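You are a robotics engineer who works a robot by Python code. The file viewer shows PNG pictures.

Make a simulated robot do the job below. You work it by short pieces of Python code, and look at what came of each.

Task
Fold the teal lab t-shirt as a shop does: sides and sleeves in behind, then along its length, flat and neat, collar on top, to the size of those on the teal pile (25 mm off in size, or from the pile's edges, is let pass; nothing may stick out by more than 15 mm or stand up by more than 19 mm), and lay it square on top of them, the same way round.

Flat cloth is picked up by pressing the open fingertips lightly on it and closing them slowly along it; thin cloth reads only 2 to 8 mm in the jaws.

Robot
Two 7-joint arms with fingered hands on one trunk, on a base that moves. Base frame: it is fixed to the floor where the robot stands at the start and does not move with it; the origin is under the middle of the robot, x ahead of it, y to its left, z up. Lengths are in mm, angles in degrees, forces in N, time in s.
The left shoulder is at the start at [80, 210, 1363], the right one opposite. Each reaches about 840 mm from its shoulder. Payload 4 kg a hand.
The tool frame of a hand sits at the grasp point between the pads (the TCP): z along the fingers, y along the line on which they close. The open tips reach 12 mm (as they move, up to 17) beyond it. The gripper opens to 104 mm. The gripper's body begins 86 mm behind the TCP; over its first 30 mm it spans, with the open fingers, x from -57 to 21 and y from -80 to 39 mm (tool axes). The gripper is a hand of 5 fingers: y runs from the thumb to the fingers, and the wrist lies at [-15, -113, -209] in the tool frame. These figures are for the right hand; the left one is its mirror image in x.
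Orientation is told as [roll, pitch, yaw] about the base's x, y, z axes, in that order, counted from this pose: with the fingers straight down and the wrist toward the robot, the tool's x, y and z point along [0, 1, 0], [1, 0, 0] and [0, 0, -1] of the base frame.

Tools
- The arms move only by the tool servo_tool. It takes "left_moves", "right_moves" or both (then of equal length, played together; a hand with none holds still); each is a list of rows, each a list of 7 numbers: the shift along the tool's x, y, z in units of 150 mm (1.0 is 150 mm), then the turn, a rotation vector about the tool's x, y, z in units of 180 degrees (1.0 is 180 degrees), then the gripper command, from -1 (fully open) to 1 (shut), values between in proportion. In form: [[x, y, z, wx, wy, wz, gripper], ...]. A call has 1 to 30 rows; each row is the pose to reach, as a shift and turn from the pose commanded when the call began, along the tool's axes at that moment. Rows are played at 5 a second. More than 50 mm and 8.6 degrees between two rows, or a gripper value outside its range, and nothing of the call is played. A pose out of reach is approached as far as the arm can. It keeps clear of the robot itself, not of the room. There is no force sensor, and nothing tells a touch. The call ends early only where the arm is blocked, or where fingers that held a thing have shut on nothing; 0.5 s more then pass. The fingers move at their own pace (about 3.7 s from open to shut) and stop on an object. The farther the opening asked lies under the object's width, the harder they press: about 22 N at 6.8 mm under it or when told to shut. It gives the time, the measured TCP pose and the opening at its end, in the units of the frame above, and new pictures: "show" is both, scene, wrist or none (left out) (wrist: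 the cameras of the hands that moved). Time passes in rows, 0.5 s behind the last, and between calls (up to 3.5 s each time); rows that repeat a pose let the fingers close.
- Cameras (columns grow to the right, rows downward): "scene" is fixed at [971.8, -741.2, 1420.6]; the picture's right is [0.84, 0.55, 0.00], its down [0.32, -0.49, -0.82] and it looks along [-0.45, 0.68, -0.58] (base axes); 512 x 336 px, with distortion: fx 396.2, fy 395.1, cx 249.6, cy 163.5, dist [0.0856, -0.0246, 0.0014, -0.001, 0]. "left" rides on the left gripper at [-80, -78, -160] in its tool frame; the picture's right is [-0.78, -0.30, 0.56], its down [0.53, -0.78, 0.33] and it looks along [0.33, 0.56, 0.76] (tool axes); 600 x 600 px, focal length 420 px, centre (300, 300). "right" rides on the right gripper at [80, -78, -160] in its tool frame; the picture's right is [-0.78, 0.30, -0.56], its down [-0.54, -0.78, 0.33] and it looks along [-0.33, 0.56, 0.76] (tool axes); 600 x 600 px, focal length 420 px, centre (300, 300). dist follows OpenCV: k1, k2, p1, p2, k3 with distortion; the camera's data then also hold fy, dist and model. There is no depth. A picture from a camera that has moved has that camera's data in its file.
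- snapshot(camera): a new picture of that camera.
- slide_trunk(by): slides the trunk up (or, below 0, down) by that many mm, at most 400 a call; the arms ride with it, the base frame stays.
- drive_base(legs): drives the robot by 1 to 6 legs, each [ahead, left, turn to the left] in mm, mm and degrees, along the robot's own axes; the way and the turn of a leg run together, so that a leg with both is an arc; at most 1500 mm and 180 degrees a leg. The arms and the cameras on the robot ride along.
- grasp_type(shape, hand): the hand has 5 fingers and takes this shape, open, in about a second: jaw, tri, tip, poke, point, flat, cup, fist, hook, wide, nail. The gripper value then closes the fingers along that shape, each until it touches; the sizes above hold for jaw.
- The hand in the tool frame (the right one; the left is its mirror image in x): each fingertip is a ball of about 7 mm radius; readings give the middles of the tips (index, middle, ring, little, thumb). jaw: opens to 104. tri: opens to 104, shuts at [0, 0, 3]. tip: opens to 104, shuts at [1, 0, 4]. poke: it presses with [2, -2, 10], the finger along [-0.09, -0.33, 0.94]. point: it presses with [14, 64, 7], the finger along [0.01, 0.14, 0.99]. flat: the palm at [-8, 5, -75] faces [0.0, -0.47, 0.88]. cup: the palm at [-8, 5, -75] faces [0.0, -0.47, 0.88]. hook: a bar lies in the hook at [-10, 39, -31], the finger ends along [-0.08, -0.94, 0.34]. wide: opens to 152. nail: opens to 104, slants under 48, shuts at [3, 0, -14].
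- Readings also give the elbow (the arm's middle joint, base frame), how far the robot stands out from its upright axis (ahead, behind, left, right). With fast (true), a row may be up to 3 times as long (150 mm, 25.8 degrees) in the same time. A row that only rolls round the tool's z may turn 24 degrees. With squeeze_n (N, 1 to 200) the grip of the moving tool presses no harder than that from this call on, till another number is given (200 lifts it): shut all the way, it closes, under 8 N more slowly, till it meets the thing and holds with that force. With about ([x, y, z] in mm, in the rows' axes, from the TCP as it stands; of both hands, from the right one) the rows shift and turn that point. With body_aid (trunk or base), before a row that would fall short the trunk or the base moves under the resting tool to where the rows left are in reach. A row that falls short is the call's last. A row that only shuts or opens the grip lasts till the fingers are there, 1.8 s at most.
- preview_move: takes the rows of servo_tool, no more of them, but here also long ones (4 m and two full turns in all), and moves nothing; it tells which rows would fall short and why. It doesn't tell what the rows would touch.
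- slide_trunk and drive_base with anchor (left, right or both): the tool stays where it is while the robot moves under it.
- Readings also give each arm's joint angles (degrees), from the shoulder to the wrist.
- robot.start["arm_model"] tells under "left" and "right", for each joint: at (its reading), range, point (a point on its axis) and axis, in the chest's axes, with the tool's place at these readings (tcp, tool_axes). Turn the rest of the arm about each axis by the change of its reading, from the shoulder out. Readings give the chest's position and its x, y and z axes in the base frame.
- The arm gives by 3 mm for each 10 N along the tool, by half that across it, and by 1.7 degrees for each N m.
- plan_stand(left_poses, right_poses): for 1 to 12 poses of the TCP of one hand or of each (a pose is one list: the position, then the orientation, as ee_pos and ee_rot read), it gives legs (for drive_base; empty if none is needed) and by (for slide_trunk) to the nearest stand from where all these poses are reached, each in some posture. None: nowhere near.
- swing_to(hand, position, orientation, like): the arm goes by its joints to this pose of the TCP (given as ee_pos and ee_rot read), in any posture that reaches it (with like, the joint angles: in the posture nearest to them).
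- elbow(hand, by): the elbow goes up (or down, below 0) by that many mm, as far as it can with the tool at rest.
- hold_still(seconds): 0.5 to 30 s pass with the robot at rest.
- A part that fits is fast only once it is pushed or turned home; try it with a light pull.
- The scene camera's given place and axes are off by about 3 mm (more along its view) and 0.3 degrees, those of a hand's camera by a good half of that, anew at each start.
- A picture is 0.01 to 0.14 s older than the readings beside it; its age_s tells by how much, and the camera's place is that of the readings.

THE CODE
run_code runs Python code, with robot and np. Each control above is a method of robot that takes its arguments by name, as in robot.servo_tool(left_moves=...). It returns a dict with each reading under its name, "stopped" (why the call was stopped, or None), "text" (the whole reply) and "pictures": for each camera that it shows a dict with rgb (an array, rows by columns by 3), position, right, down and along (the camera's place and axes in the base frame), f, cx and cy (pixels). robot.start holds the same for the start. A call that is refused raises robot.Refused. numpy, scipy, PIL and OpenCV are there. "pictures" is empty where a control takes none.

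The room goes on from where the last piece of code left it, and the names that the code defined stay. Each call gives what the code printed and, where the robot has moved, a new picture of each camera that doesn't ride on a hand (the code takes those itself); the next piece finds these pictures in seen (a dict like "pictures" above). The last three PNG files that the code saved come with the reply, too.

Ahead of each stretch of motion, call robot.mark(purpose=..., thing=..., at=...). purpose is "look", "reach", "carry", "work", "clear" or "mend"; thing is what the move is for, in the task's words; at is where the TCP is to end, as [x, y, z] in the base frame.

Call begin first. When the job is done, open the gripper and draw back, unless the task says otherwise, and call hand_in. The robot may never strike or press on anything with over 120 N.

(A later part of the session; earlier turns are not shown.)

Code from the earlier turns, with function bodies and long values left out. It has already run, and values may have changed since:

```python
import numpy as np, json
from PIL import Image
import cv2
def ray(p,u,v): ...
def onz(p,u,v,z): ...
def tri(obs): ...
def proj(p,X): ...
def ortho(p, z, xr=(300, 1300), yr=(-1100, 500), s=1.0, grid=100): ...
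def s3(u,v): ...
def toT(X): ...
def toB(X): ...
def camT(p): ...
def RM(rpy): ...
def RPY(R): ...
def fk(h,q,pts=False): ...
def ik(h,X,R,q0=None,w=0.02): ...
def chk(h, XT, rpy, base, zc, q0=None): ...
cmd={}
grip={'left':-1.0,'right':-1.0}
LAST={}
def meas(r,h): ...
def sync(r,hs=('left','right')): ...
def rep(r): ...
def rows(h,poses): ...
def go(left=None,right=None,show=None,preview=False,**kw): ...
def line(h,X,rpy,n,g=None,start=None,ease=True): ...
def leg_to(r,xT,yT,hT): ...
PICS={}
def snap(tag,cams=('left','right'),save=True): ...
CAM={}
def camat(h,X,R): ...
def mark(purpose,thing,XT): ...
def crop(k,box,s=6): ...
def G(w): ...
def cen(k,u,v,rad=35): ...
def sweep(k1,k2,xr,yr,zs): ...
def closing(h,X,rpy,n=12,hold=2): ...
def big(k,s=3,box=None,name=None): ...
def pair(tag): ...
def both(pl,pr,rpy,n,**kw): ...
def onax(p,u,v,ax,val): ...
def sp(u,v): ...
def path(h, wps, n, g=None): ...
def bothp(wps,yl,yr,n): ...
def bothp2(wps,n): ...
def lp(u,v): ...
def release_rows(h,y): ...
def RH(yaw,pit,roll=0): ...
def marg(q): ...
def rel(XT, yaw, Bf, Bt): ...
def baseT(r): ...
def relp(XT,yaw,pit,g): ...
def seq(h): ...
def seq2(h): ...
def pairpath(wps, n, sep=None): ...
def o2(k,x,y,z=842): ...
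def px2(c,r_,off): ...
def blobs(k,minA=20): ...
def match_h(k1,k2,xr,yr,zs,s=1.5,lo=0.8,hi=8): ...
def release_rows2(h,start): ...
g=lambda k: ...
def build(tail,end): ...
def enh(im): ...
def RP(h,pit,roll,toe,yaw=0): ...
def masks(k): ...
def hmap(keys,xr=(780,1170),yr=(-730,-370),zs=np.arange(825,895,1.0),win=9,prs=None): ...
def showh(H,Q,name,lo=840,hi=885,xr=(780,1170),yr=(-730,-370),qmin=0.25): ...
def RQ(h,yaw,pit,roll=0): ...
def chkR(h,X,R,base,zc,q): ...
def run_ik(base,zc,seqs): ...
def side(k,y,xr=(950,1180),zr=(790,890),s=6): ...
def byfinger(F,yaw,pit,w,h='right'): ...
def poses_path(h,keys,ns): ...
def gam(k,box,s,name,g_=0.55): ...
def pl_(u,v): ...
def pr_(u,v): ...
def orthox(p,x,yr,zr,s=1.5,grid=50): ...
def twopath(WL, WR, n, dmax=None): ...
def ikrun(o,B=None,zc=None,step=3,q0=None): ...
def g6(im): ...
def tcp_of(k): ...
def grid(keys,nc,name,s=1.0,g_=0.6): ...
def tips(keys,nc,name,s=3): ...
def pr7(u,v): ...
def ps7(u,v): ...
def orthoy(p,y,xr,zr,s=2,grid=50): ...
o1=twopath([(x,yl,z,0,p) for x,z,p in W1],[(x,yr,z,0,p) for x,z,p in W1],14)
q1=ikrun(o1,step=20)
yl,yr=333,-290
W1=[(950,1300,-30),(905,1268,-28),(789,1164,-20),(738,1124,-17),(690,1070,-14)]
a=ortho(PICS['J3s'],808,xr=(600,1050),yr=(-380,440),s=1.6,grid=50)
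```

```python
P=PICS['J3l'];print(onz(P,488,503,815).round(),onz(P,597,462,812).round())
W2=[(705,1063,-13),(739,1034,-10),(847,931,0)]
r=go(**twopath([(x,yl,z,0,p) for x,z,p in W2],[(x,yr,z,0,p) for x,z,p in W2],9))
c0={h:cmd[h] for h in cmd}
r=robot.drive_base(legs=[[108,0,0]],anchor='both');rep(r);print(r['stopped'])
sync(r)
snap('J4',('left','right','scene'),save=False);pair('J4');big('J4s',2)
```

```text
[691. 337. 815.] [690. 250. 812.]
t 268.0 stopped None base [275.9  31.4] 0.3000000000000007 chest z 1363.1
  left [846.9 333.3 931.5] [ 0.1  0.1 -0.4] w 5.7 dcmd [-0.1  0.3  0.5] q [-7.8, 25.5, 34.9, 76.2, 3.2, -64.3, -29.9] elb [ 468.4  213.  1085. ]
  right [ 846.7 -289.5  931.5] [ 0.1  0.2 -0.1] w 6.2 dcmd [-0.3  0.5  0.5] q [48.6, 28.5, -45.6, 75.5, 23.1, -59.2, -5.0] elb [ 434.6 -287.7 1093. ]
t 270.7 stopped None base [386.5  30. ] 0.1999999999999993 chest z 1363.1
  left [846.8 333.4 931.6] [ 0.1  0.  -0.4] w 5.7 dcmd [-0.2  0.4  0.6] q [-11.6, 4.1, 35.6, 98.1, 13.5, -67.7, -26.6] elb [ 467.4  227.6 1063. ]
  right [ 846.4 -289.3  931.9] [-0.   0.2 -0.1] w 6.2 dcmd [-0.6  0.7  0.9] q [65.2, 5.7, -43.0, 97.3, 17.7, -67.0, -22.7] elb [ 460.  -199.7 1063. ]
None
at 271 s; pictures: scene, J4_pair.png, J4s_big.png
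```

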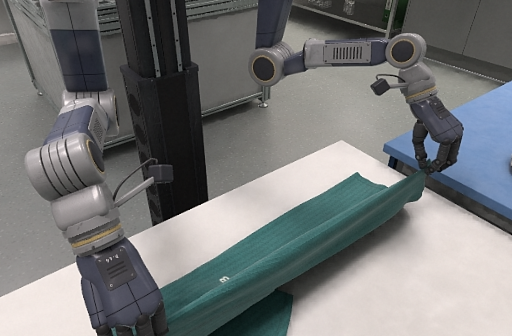

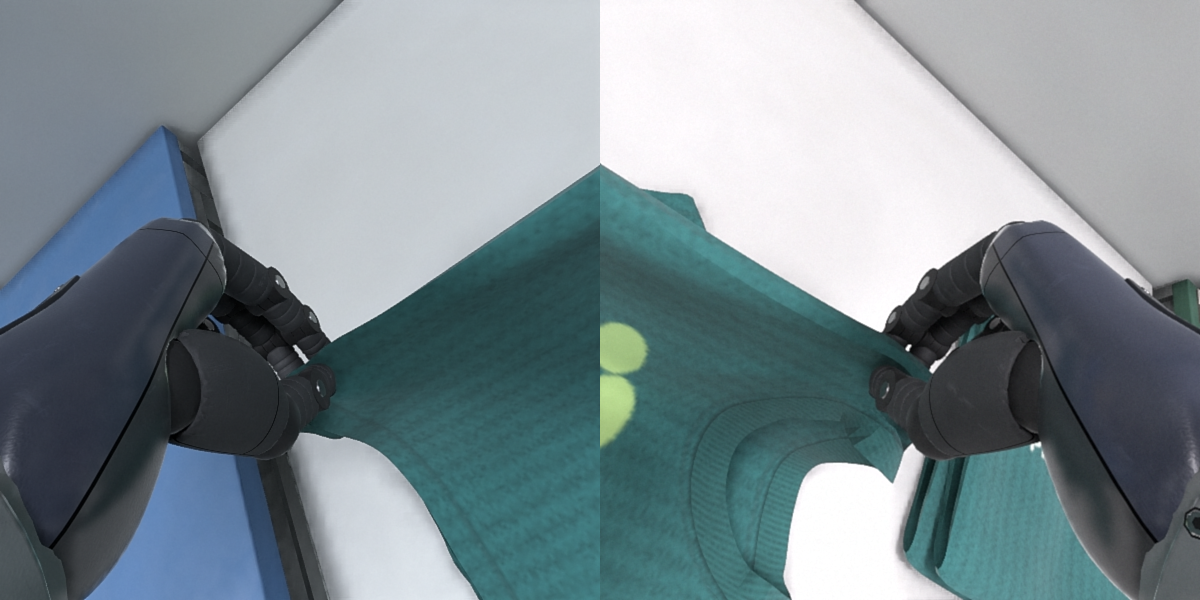

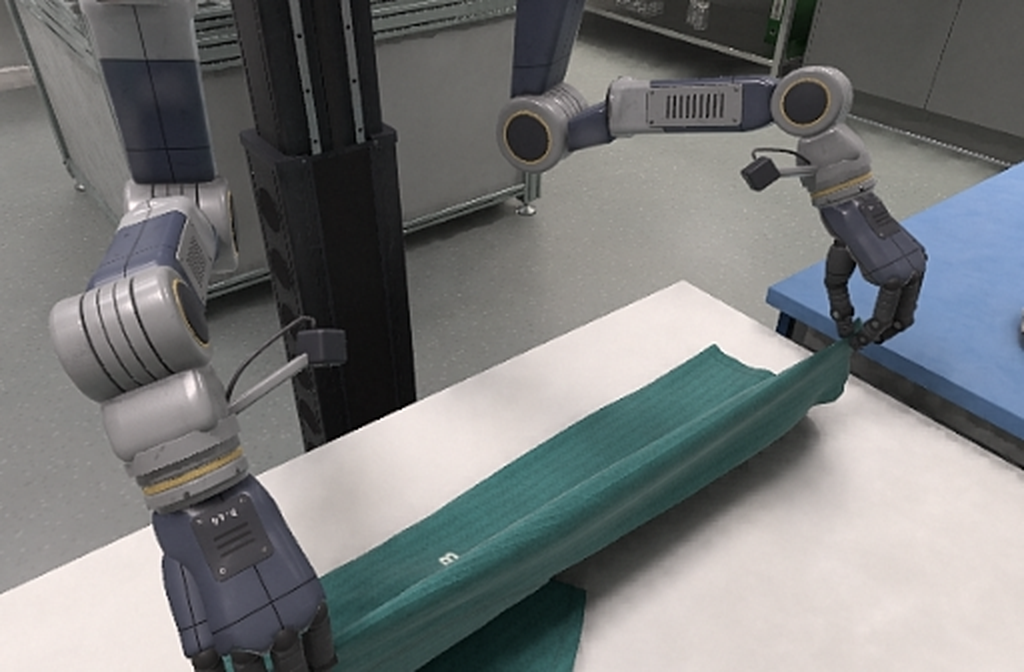

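```python
r=go(**twopath([(895,332,886,0,8),(935,331,850,0,16)],[(895,-289,886,0,8),(935,-288,850,0,16)],7))
snap('J5',('left','right','scene'),save=False);pair('J5');big('J5s',2)
a=ortho(PICS['J5s'],812,xr=(640,1020),yr=(-380,400),s=1.8,grid=20);Image.fromarray(g6(a)).save('b.png')
```

```text
t 272.9 stopped None base [386.2  30. ] 0.1999999999999993 chest z 1363.1
  left [935.  330.6 850.1] [ 0.3 15.9 -0. ] w 5.7 dcmd [ 0.  -0.4  0.1] q [-3.4, 31.5, 32.4, 56.0, -7.4, -64.1, -26.0] elb [ 606.1  220.6 1099. ]
  right [ 935.5 -287.5  849.7] [ 0.2 16.   0.1] w 6.2 dcmd [ 0.5  0.5 -0.3] q [39.0, 34.7, -44.1, 54.6, 25.5, -60.7, -4.4] elb [ 581.5 -290.7 1108. ]
at 273 s; pictures: scene, J5_pair.png, J5s_big.png, b.png
```

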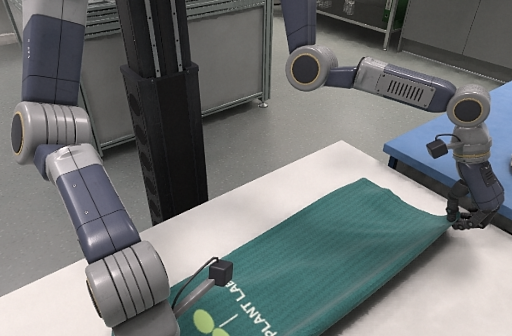

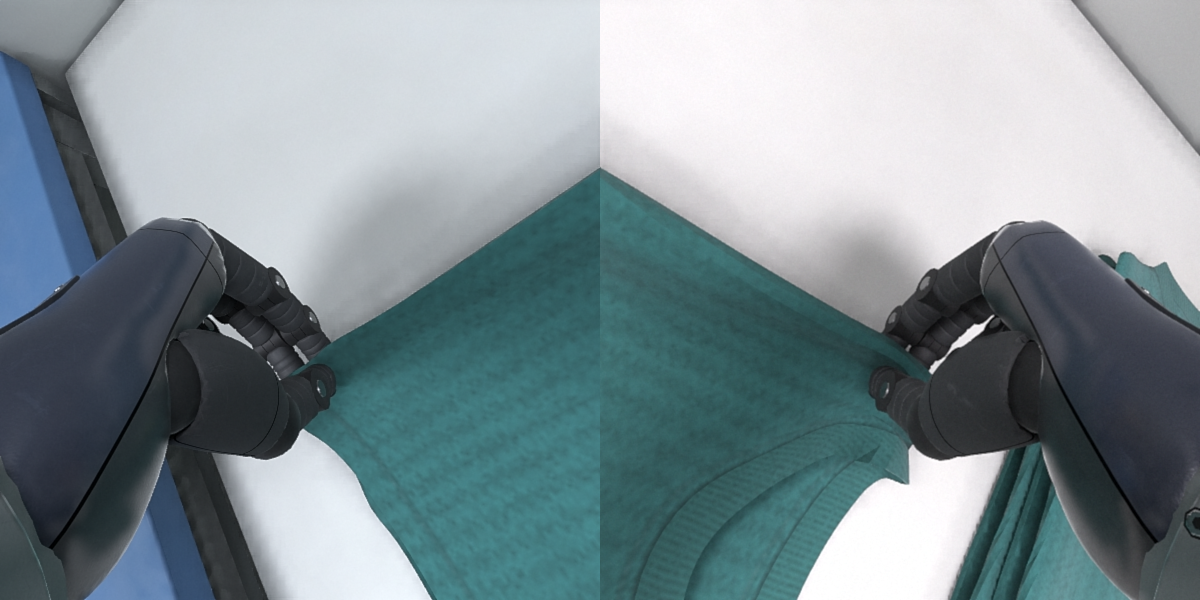

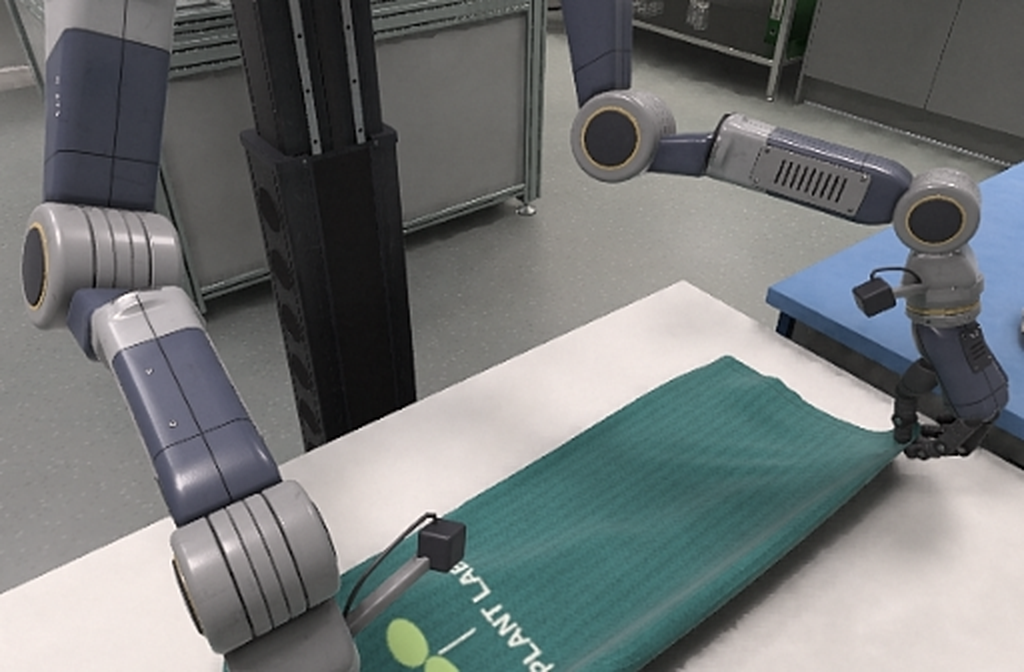

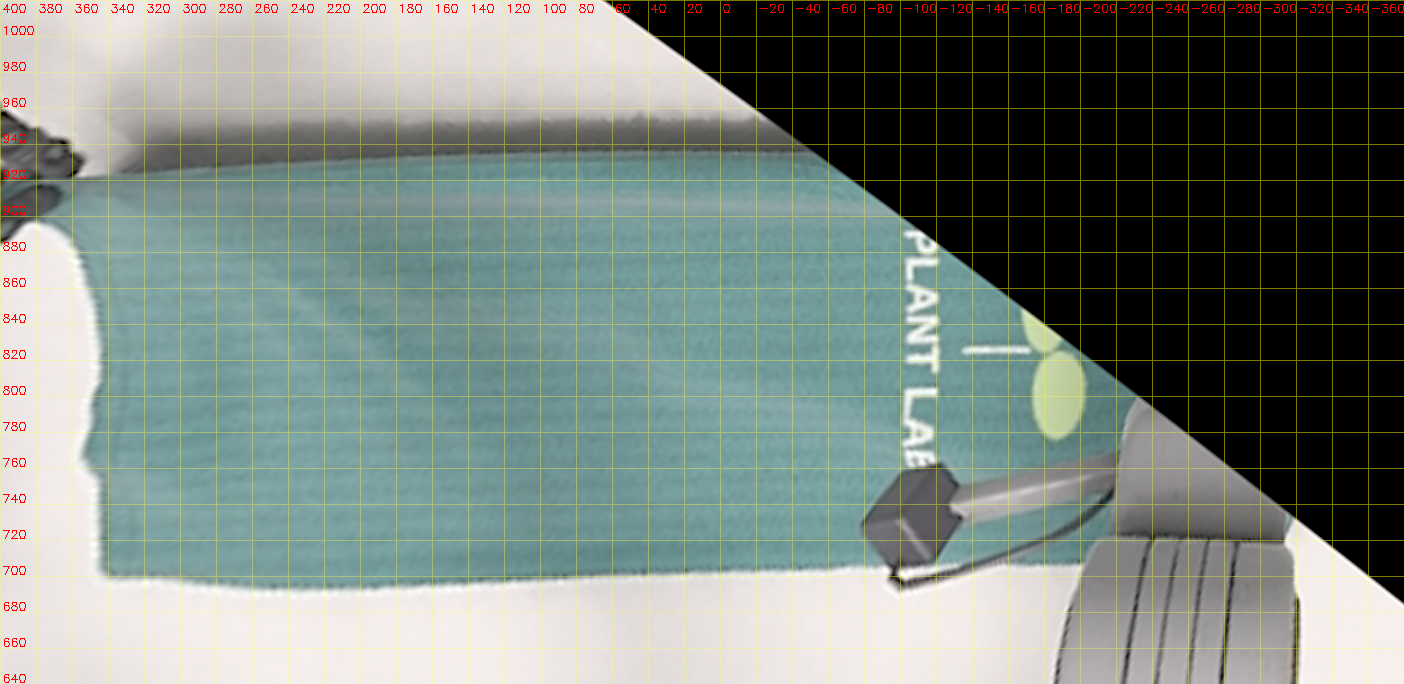

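```python
o=twopath([(955,328,829,0,20),(965,326,819,0,22)],[(962,-286,829,0,20),(975,-284,819,0,22)],5)
r=go(**o)
snap('J6',('left','right','scene'),save=False);pair('J6')
a=ortho(PICS['J6s'],812,xr=(640,1020),yr=(-380,400),s=1.8,grid=20);Image.fromarray(g6(a)).save('b.png')
```

```text
t 277.5 stopped None base [386.2  30. ] 0.1999999999999993 chest z 1363.1
  left [964.9 326.2 819.3] [ 0.2 22.   0.1] w 5.7 dcmd [-0.1  0.2  0.3] q [3.5, 44.4, 29.4, 29.4, -15.8, -56.8, -20.8] elb [ 662.1  242.1 1137. ]
  right [ 975.1 -283.7  818.8] [ 0.2 22.   0.2] w 6.0 dcmd [ 0.1  0.3 -0.2] q [22.5, 49.4, -40.0, 22.2, 34.5, -52.4, -8.4] elb [ 662.  -275.2 1156. ]
at 278 s; pictures: scene, J6_pair.png, b.png
```

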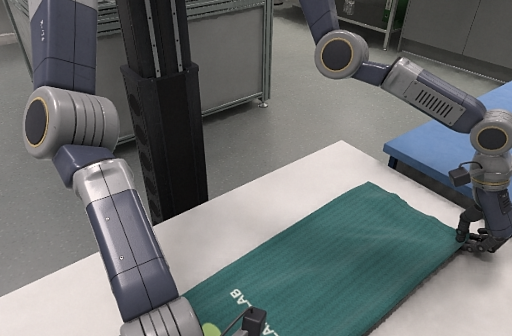

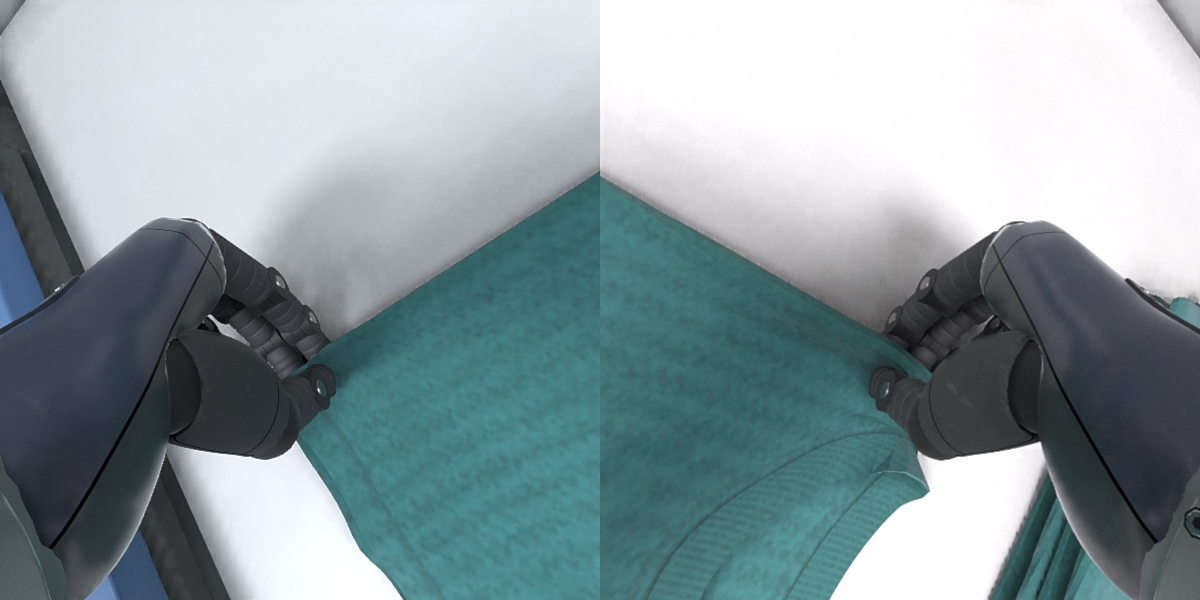

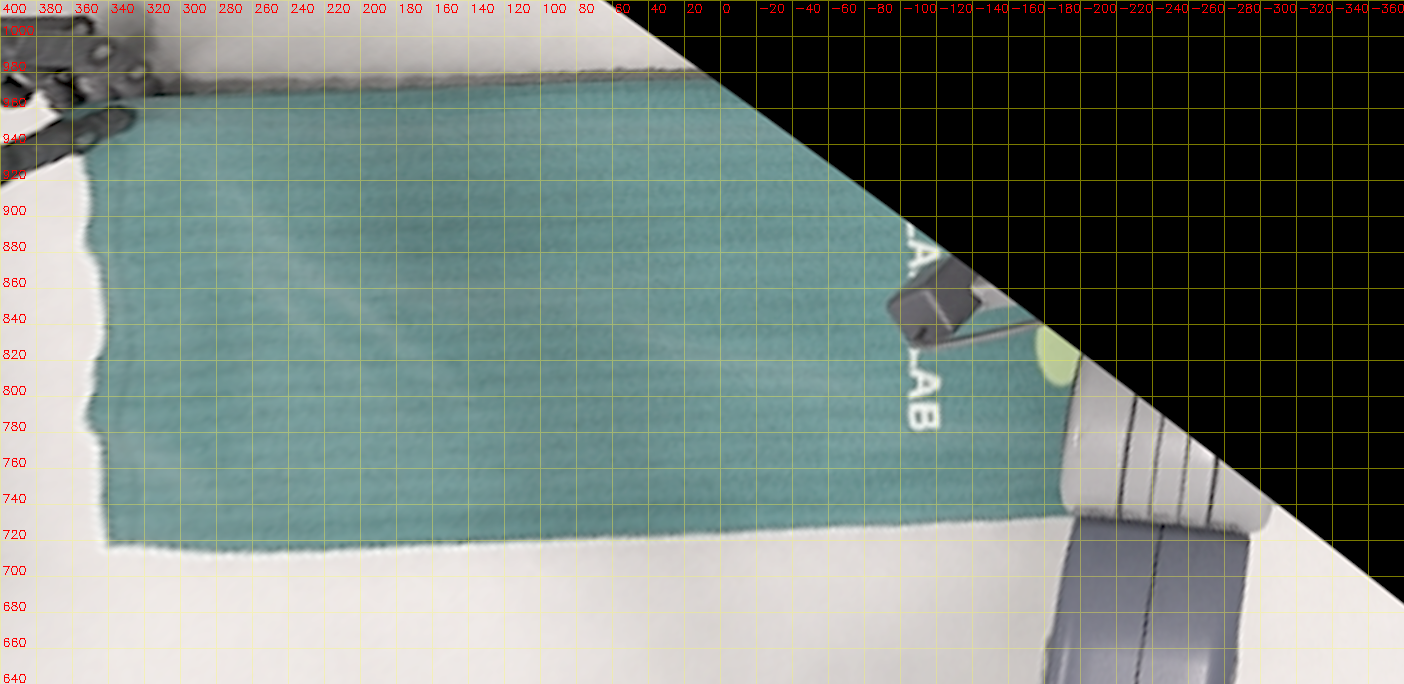

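```python
up=[(950,840,16),(898,897,7),(832,975,-2),(795,1055,-8),(792,1146,-15)]
dn=[(767,1121,-13),(743,1094,-11)]
def mk(W,yl,yr,dz=0,dx=0): return [(x-dx,yl,z-dz,0,p) for x,z,p in W],[(x+dx,yr,z+dz,0,p) for x,z,p in W]
a1,b1=mk(up[:2],328,-286);a2,b2=mk(up[2:]+dn,331,-289,4,2)
o=twopath(a1+a2,b1+b2,19)
rr=go(**o,preview=True);ikrun(o,step=30)
print([round(np.linalg.norm(a[0]-b[0])) for a,b in zip(o['left'][1:],o['left'][:-1])])
```

```text
every row is in reach
left fingertips at the last pose, as now bent (base frame): [[819.0, 48.0, 1088.0], [824.0, 63.0, 1088.0], [823.0, 82.0, 1091.0], [829.0, 96.0, 1103.0], [806.0, 57.0, 1088.0]]
right fingertips at the last pose, as now bent (base frame): [[615.0, -525.0, 1096.0], [608.0, -541.0, 1096.0], [597.0, -554.0, 1098.0], [590.0, -569.0, 1111.0], [598.0, -524.0, 1096.0]]
left [959. 327. 828.] [  1.  40.  30.  37. -13. -58. -23.] 0.0 [ 645.  236. 1124.] 35
left [ 741.  331. 1090.] [ -2.  -9.  39. 136.  30. -86. -24.] 0.0 [ 402.  231. 1069.] 11
right [ 963. -285.  828.] [ 28.  44. -41.  34.  31. -54.  -6.] 0.0 [ 633. -283. 1138.] 32
right [ 745. -289. 1098.] [ 72.  -2. -28. 134.  31. -94. -32.] 0.0 [ 448. -156. 1064.] 13
[15, 20, 24, 26, 27, 28, 28, 28, 30, 31, 29, 35, 33, 18, 13, 25, 18, 15]
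at 278 s; pictures: scene
```

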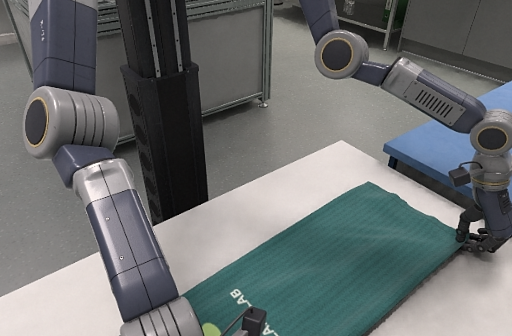

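```python
mark('mend','teal t-shirt: widen the near fold',(1012,326,819))
r=go(**o)
snap('J7',('left','right','scene'),save=False);pair('J7');big('J7s',2)
a=ortho(PICS['J7s'],808,xr=(650,1050),yr=(-380,440),s=1.6,grid=50);Image.fromarray(g6(a)).save('b.png')
```

```text
t 281.9 stopped None base [386.2  30. ] 0.1999999999999993 chest z 1363.2
  left [ 741.   330.8 1090.1] [ -0.  -11.2   0.1] w 5.6 dcmd [-0.  -0.2  0.1] q [-6.5, -10.0, 43.5, 136.4, 31.6, -85.4, -23.9] elb [ 397.   233.9 1070. ]
  right [ 744.2 -288.5 1098.2] [ -0.  -11.1   0.2] w 2.9 dcmd [-0.8  0.5  0.2] q [79.5, -2.5, -34.1, 134.6, 31.0, -94.3, -32.6] elb [ 449.3 -152.5 1064. ]
at 282 s; pictures: scene, J7_pair.png, J7s_big.png, b.png
```

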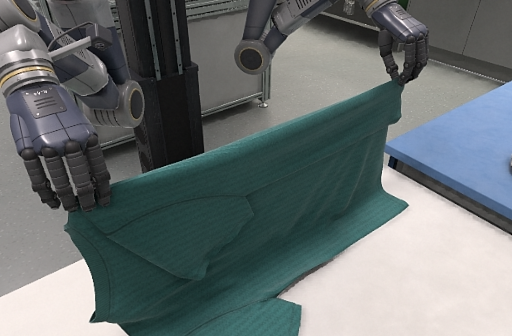

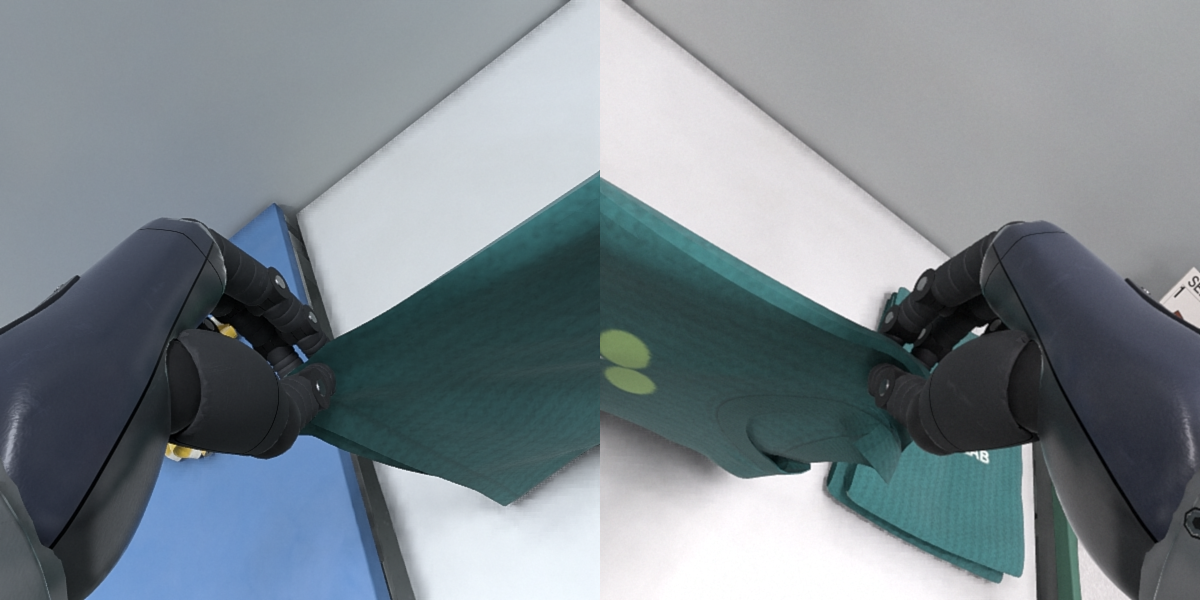

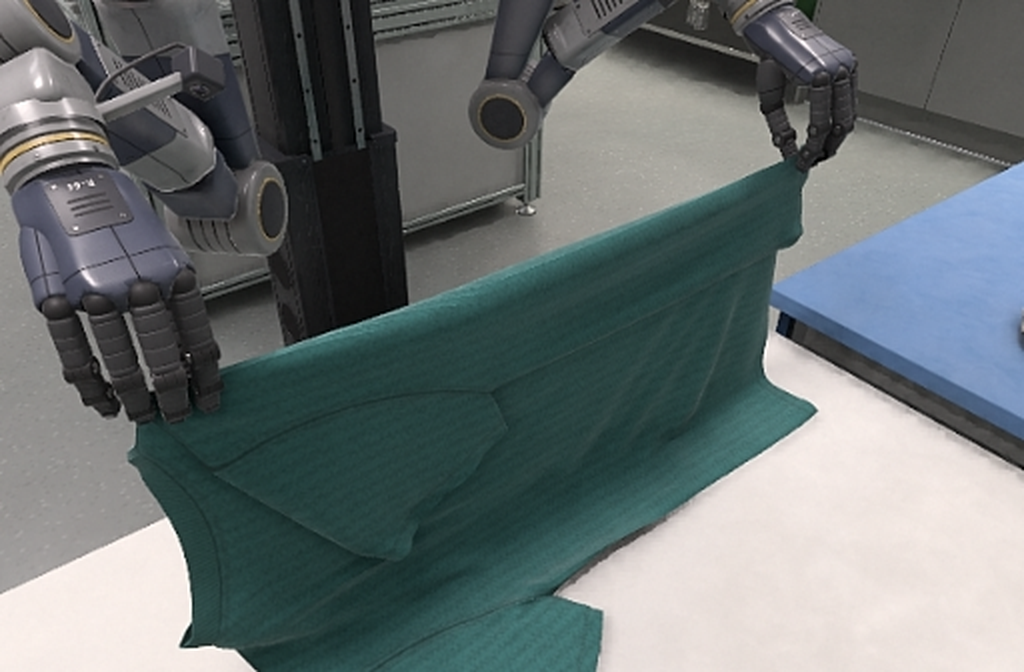

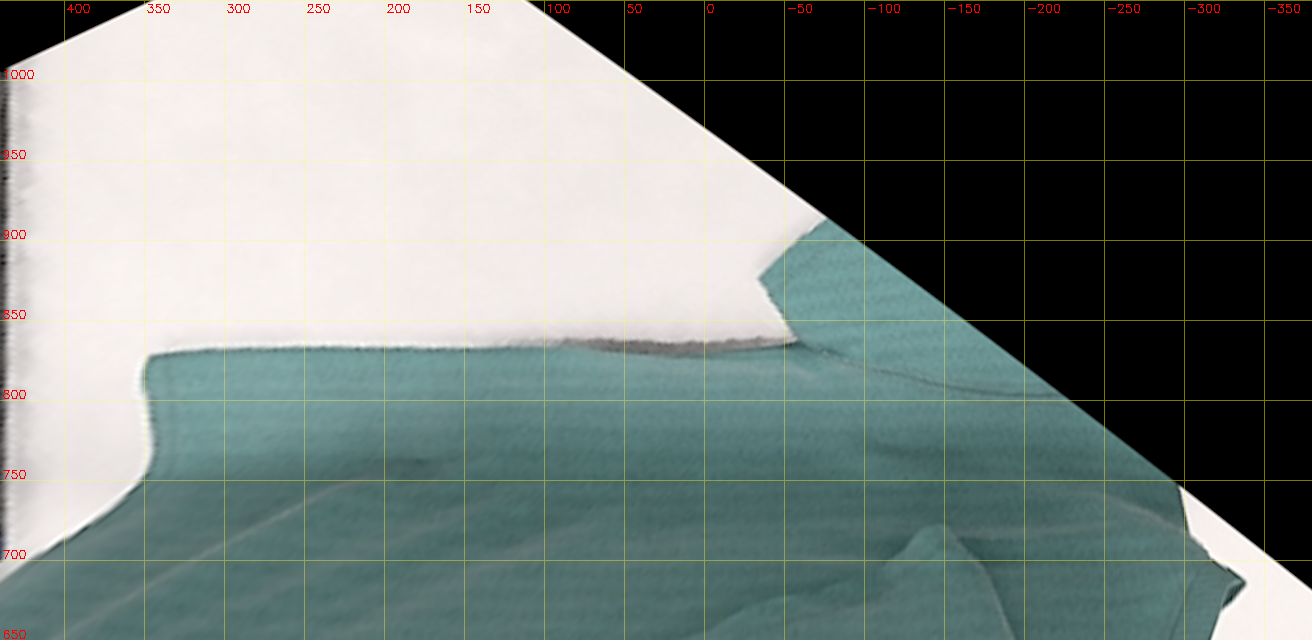

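```python
a1,b1=mk([(758,1087,-10),(792,1058,-8),(898,953,0)],331,-289,4,2);a2,b2=mk([(953,890,6),(986,848,10)],329,-287,1,2);a3,b3=mk([(1004,819,12)],326,-284,0,3)
o=twopath(a1+a2+a3,b1+b2+b3,16)
rr=go(**o,preview=True)
if 'every row' in rr['text']:
    r=go(**o)
    snap('J8',('left','right','scene'),save=False);pair('J8')
    a=ortho(PICS['J8s'],812,xr=(680,1060),yr=(-380,400),s=1.8,grid=20);Image.fromarray(g6(a)).save('b.png')
```

```text
every row is in reach
left fingertips at the last pose, as now bent (base frame): [[1061.0, -46.0, 813.0], [1065.0, -30.0, 813.0], [1066.0, -12.0, 818.0], [1077.0, 0.0, 829.0], [1050.0, -37.0, 820.0]]
right fingertips at the last pose, as now bent (base frame): [[863.0, -609.0, 811.0], [854.0, -626.0, 812.0], [844.0, -640.0, 818.0], [842.0, -655.0, 829.0], [847.0, -609.0, 819.0]]
t 286.5 stopped None base [386.2  30. ] 0.1999999999999993 chest z 1363.0
  left [1001.2  325.8  819.6] [ 0.  12.1  0.2] w 5.5 dcmd [ 0.2 -0.2  0.6] q [3.0, 43.7, 30.9, 29.5, -11.5, -46.7, -24.3] elb [ 659.7  240.1 1134. ]
  right [1007.8 -284.3  818.3] [ 0. 12.  0.] w 2.7 dcmd [ 0.8 -0.3 -0.7] q [23.9, 47.6, -41.5, 24.1, 36.4, -42.1, -9.2] elb [ 654.2 -277.  1150. ]
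at 287 s; pictures: scene, J8_pair.png, b.png
```

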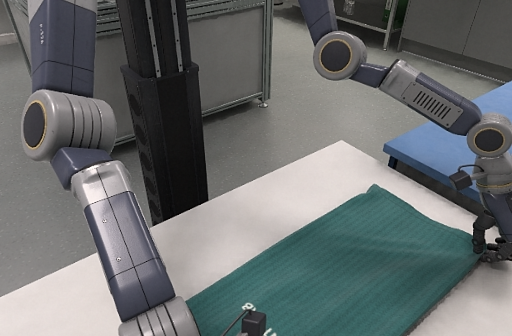

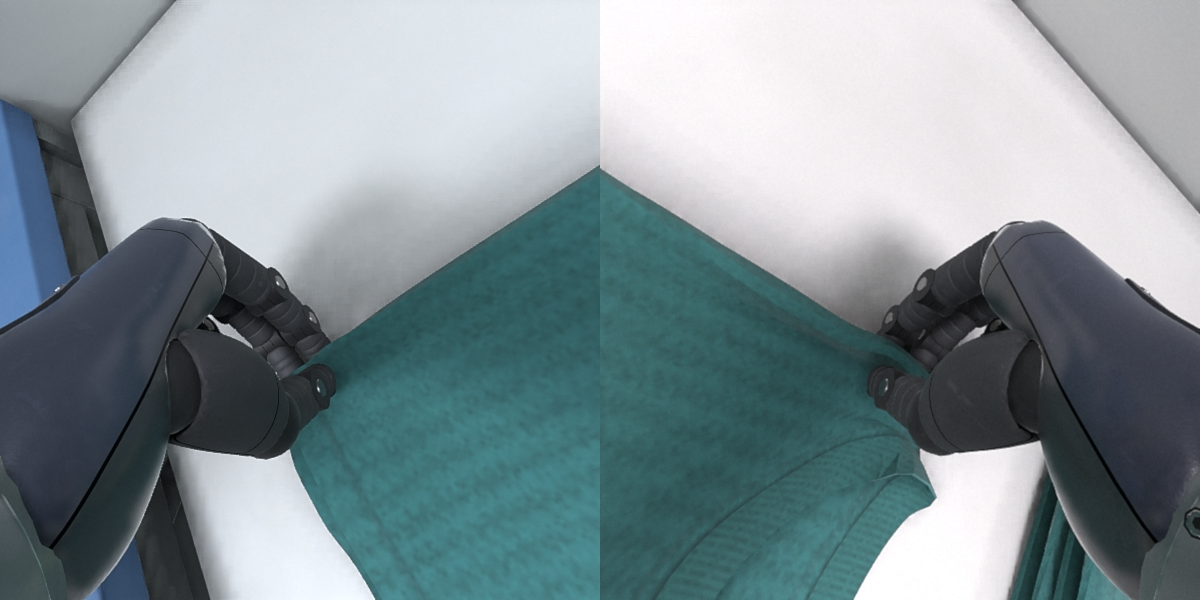

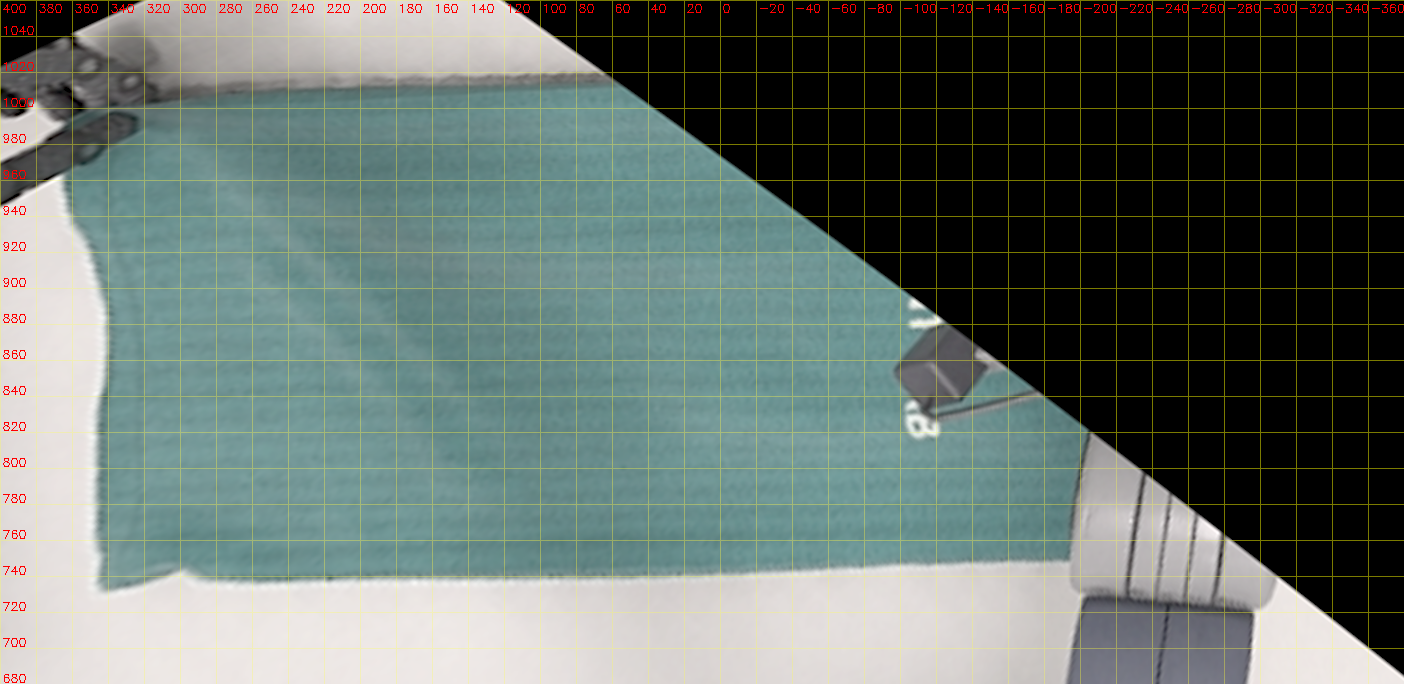

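```python
o={}
for h in ('left','right'):
    X0,Ra=cmd[h];p=[]
    for dx,dz,w in[(0,1,12),(1,2.5,18),(2,4,24),(3,6,30),(6,8,35),(12,12,39),(18,20,43),(20,36,48)]:
        p.append((X0+np.array([dx,0,dz]),RM(RH(0,12-dx*0.25)),G(w)))
    sv=(cmd[h],grip[h]);cmd[h]=p[-1][:2];grip[h]=p[-1][2]
    y=X0[1]
    p+=path(h,[((1000,y*0.98,915),RH(0,4)),((880,y*0.85,1010),RH(0,0))],8,G(70));cmd[h],grip[h]=sv;o[h]=p
rr=go(**o,preview=True)
if 'every row' in rr['text']:
    mark('clear','teal t-shirt: let go of the far fold',(880,-241,1010))
    r=go(**o)
    snap('J9',('left','right','scene'),save=False);pair('J9');big('J9s',2)
    print({k:v for k,v in r.items() if k not in('text','pictures')})
```

```text
every row is in reach
left fingertips at the last pose, as now bent (base frame): [[931.0, -50.0, 1006.0], [936.0, -35.0, 1006.0], [936.0, -17.0, 1010.0], [944.0, -3.0, 1022.0], [919.0, -41.0, 1009.0]]
right fingertips at the last pose, as now bent (base frame): [[758.0, -526.0, 1005.0], [749.0, -543.0, 1006.0], [739.0, -556.0, 1010.0], [735.0, -571.0, 1022.0], [742.0, -525.0, 1009.0]]
t 290.3 stopped None base [386.2  30. ] 0.1999999999999993 chest z 1362.6
  left [ 880.3  276.8 1010. ] [0.2 0.1 0.1] w 70.6 dcmd [ 0.3 -0.3 -0. ] q [-20.0, 14.9, 34.4, 104.5, 1.2, -81.0, -16.2] elb [ 518.2  207.8 1069. ]
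  right [ 880.  -241.9 1010. ] [ 0.2  0.  -0.1] w 69.2 dcmd [ 0.  -0.5  0. ] q [55.7, 18.7, -49.3, 103.8, 16.2, -78.2, -0.7] elb [ 500.6 -258.4 1074. ]
{'stopped': None, 'clock': 290.3, 'left_ee_pos': [921.9, -41.0, 1010.0], 'left_ee_rot': [0.2, 0.1, -19.9], 'left_gripper_width': 70.6, 'left_shape': 'jaw', 'left_fingertips': [[-5.8, 41.8, 4.5], [10.2, 41.7, 4.2], [27.7, 42.8, 0.2], [41.6, 40.3, -12.1], [0.3, -43.4, 3.1]], 'left_joint angles': [-20.0, 14.9, 34.4, 104.5, 1.2, -81.0, -16.2], 'left_elbow': [558.0, 18.0, 1069.0], 'right_ee_pos': [744.2, -528.3, 1010.0], 'right_ee_rot': [0.2, 0.0, -20.1], 'right_gripper_width': 69.2, 'right_shape': 'jaw', 'right_fingertips': [[5.5, 42.2, 3.8], [-11.0, 41.7, 4.8], [-28.1, 43.4, 0.4], [-41.2, 44.7, -13.0], [0.9, -43.2, 2.0]], 'right_joint angles': [55.7, 18.7, -49.3, 103.8, 16.2, -78.2, -0.7], 'right_elbow': [382.0, -414.0, 1074.0], "left joints allow a turn about the tool's z of": [190.0, -200.0], "right joints allow a turn about the tool's z of": [80.0, -190.0], 'trunk travel left (down, up)': [-738.0, 102.0], 'robot x, y, heading': [373.2, -103.9, -19.8], 'stands out': [570.0, 270.0, 310.0, 340.0], 'chest position': [374.9, -105.7, 1362.6], 'chest axes': [[0.9408, -0.339, -0.0025], [0.339, 0.9408, 0.0004], [0.0022, -0.0012, 1.0]]}
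at 290 s; pictures: scene, J9_pair.png, J9s_big.png
```

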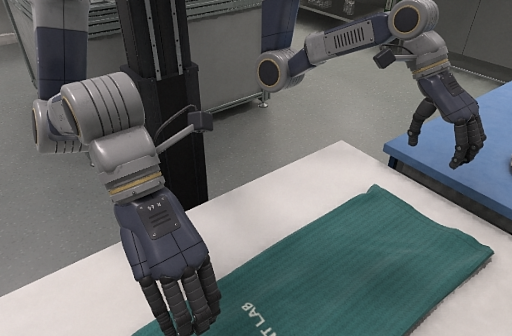

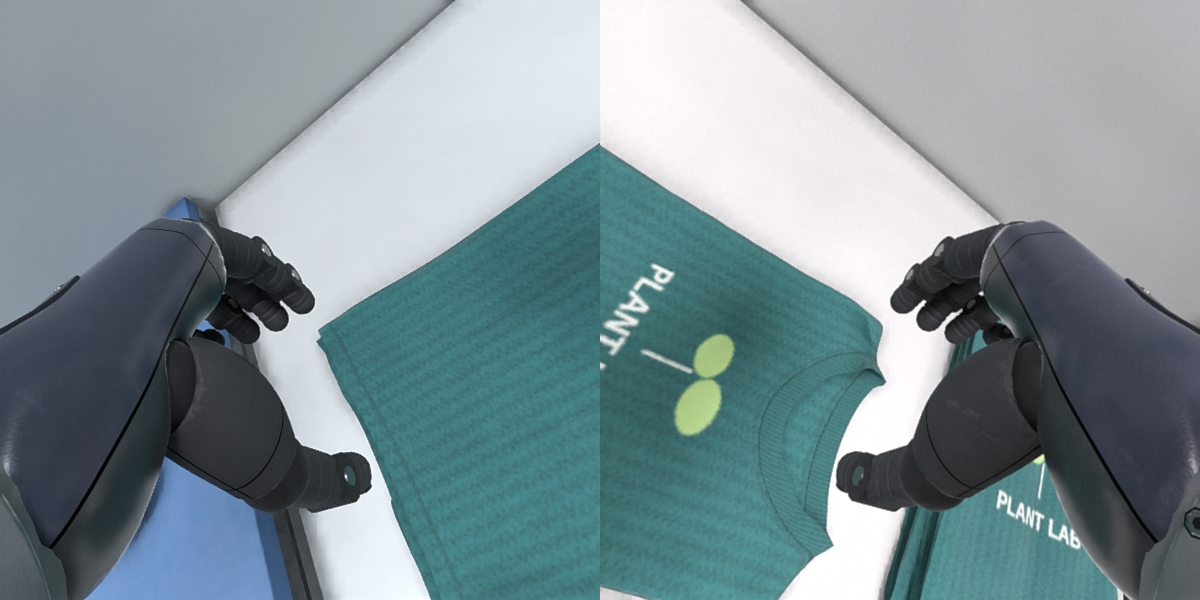

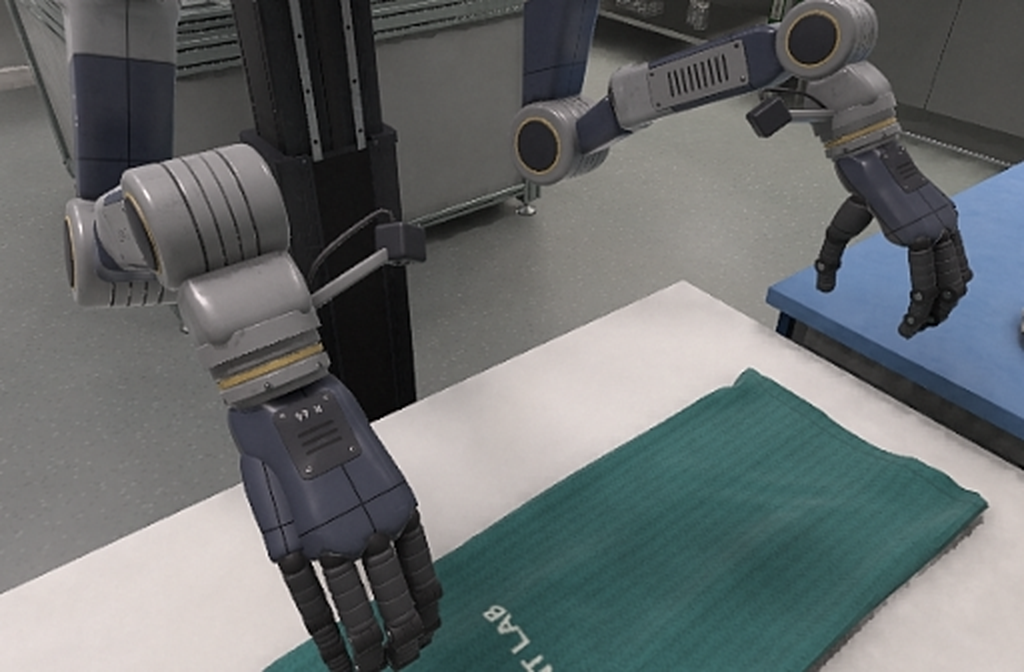

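```python
ims=[ortho(PICS[k],814,xr=(700,1060),yr=(-380,400),s=1.8,grid=20) for k in ('J9l','J9r','J9s')]
m=np.where((np.arange(ims[0].shape[1])<int(400*1.8))[None,:,None],ims[0],ims[1])
Image.fromarray(g6(np.vstack([m,ims[2]]))).save('a.png')
def edges(k,z,ys,xr=(680,1080)):
    out=[]
    for y in ys:
        xs=np.arange(xr[0],xr[1],0.5);u,v=proj(PICS[k],np.stack([xs,np.full_like(xs,y),np.full_like(xs,z)],-1))
        H_,W_=PICS[k]['rgb'].shape[:2];ok=(u>0)&(u<W_-1)&(v>0)&(v<H_-1)
        c=cv2.remap(PICS[k]['rgb'],u.astype('f4')[None],v.astype('f4')[None],cv2.INTER_LINEAR)[0].astype(float)
        t=((c[:,1]-c[:,0])/(c.sum(1)+1)>0.09)&ok
        if t.any():
            i0,i1=np.where(t)[0][[0,-1]];out.append((y,xs[i0] if ok[max(i0-3,0)] else None,xs[i1] if ok[min(i1+3,len(xs)-1)] else None))
    return out
for k in ('J9l','J9r','J9s'): print(k,edges(k,814,range(-300,341,40)))
print('first strip',edges('ms',814,range(-280,361,80),(620,1000)))
```

```text
J9l [(60, None, np.float64(1019.0)), (100, None, np.float64(1017.0)), (140, None, np.float64(1014.5)), (180, None, np.float64(1012.0)), (220, None, np.float64(1011.5)), (260, None, np.float64(1014.0)), (300, None, np.float64(1016.0)), (340, np.float64(803.5), np.float64(1015.0))]
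J9r [(-300, None, np.float64(1023.5)), (-260, None, np.float64(1027.0)), (-220, np.float64(756.5), np.float64(1023.5)), (-180, None, np.float64(1021.5)), (-140, None, np.float64(1020.0)), (-100, None, np.float64(1018.5)), (-60, None, np.float64(1017.5)), (-20, None, np.float64(1018.0))]
J9s [(-260, np.float64(752.0), None), (-180, np.float64(813.0), None), (-140, np.float64(780.0), None), (-100, np.float64(749.0), None), (-60, np.float64(747.5), None), (-20, np.float64(745.5), None), (20, np.float64(744.0), None), (60, np.float64(743.0), np.float64(1015.0)), (100, np.float64(743.0), np.float64(1014.0)), (140, np.float64(743.0), np.float64(1013.0)), (180, np.float64(743.0), np.float64(1013.5)), (220, np.float64(741.5), np.float64(1014.0)), (260, np.float64(741.0), np.float64(1014.0)), (300, np.float64(747.5), np.float64(1012.5)), (340, np.float64(741.0), np.float64(1011.5))]
first strip [(-280, np.float64(669.0), None), (-200, np.float64(737.5), None), (-120, np.float64(707.5), None), (-40, np.float64(678.5), None), (40, np.float64(676.0), np.float64(944.5)), (120, np.float64(676.5), np.float64(939.5)), (200, np.float64(675.5), np.float64(937.0)), (280, np.float64(669.0), np.float64(934.5)), (360, np.float64(725.5), np.float64(922.5))]
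at 290 s; pictures: a.png
```

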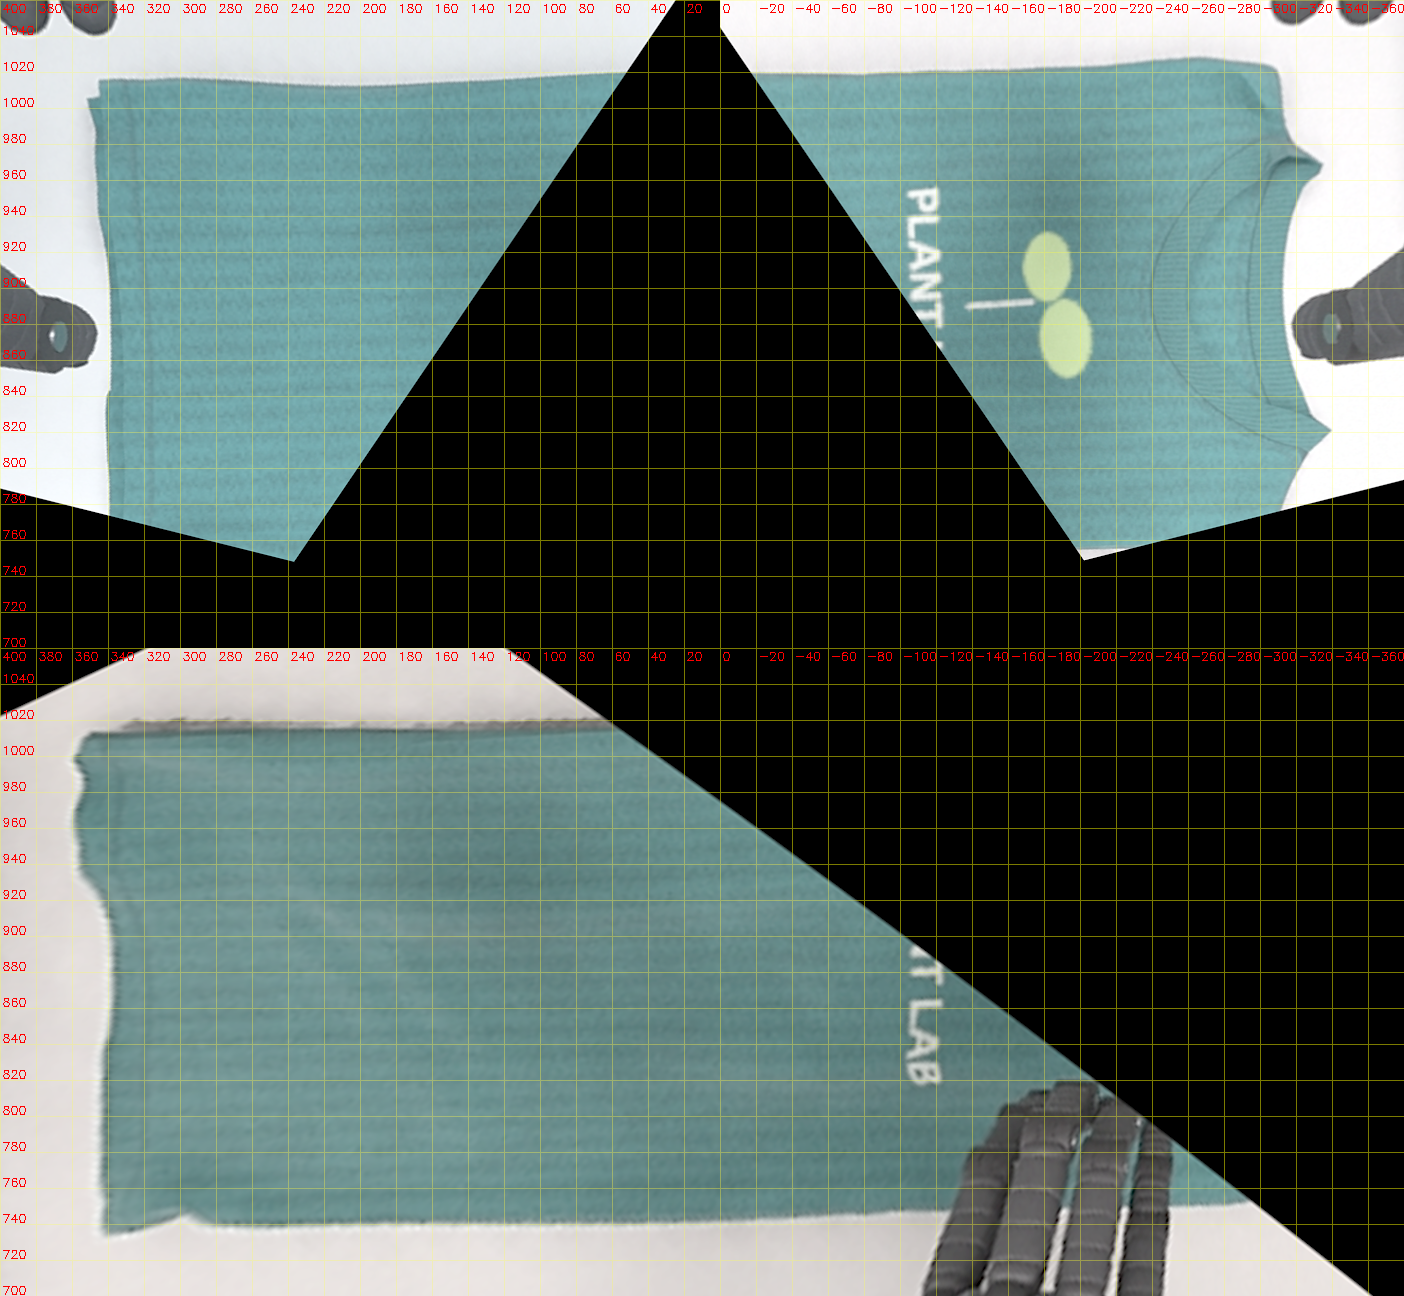

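```python
ims=[ortho(PICS[k],838,xr=(740,1180),yr=(-740,-370),s=1.5,grid=20) for k in ('G8r','I4r','J7r','J3r')]
Image.fromarray(g6(np.hstack(ims))).save('a.png')
gam('G8s',(60,160,240,280),6,'b.png')
for z in (150,200,250,300): print(z,[ (onz(PICS['G8s'],u,v,z)[:2]-[50,25]).round().tolist() for u,v in ((92,255),(118,215),(170,198),(203,202))])
Rl=RP('left',-3,9,12,-88.7);Rr_=RP('right',-3,9,12,-88.7)
XLm=np.array([949,25.6,813.]);XRm=np.array([810,22.4,813.])
print('cam gap',np.linalg.norm(camat('left',XLm,Rl)['position']-camat('right',XRm,Rr_)['position']) if 'left' in CAM else None)
ql=np.array(LAST['r']['left_joint angles'],float);qr=np.array(LAST['r']['right_joint angles'],float)
for B in [(430,300,-50),(450,330,-55),(450,370,-60),(430,370,-55),(460,400,-65),(400,300,-45),(450,280,-50)]:
    s=''
    for h,X,R,q0 in (('left',XLm,Rl,ql),('right',XRm,Rr_,qr)):
        q,e,el=chkR(h,X,R,B,1363,q0);R2=RP(h,-30,9,12,-88.7);q2,e2,el2=chkR(h,X+[0,0,377],R2,B,1363,q)
        s+=f' | {h[0]} {q.round().astype(int)} e{e:.0f} el{el.round().astype(int)} up m{marg(q2):.0f} e{e2:.0f}'
    print(B,s)
```

```text
150 [[-182.0, -227.0], [-349.0, -52.0], [-314.0, 195.0], [-191.0, 308.0]]
200 [[-131.0, -233.0], [-292.0, -65.0], [-257.0, 172.0], [-139.0, 281.0]]
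250 [[-79.0, -240.0], [-234.0, -78.0], [-201.0, 149.0], [-88.0, 253.0]]
300 [[-28.0, -246.0], [-176.0, -92.0], [-145.0, 126.0], [-36.0, 226.0]]
cam gap 65.15610920793712
(430, 300, -50)  | l [  6  38  37  32  22 -70 -93] e0 el[ 756  249 1116] up m3 e0 | r [-32  36 -56  41 -14 -70 116] e0 el[ 473   40 1113] up m3 e0
(450, 330, -55)  | l [  5  34  38  38  24 -70 -90] e0 el[ 757  262 1105] up m4 e0 | r [-31  35 -56  42 -15 -67 112] e0 el[ 464   65 1111] up m3 e0
(450, 370, -60)  | l [  9  36  39  35  23 -67 -89] e0 el[ 765  272 1112] up m7 e0 | r [-34  39 -55  35 -13 -60 108] e0 el[ 461  104 1123] up m4 e0
(430, 370, -55)  | l [ 10  45  39  19  18 -62 -92] e0 el[ 781  277 1140] up m9 e0 | r [-31  39 -55  34 -13 -60 109] e0 el[ 463   98 1125] up m3 e0
(460, 400, -65)  | l [ 11  35  39  36  23 -66 -87] e0 el[ 769  281 1110] up m8 e0 | r [-36  42 -55  30 -12 -54 105] e0 el[ 463  135 1132] up m10 e0
(400, 300, -45)  | l [ 12  52  41   5  12 -60 -97] e1 el[ 786  260 1165] up m3 e0 | r [-32  38 -55  36 -12 -69 117] e0 el[ 476   41 1121] up m3 e0
(450, 280, -50)  | l [  2  31  37  42  25 -74 -92] e0 el[ 748  244 1098] up m3 e0 | r [-31  32 -57  47 -16 -74 117] e0 el[ 477   22 1104] up m3 e0
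at 290 s; pictures: b.png
```

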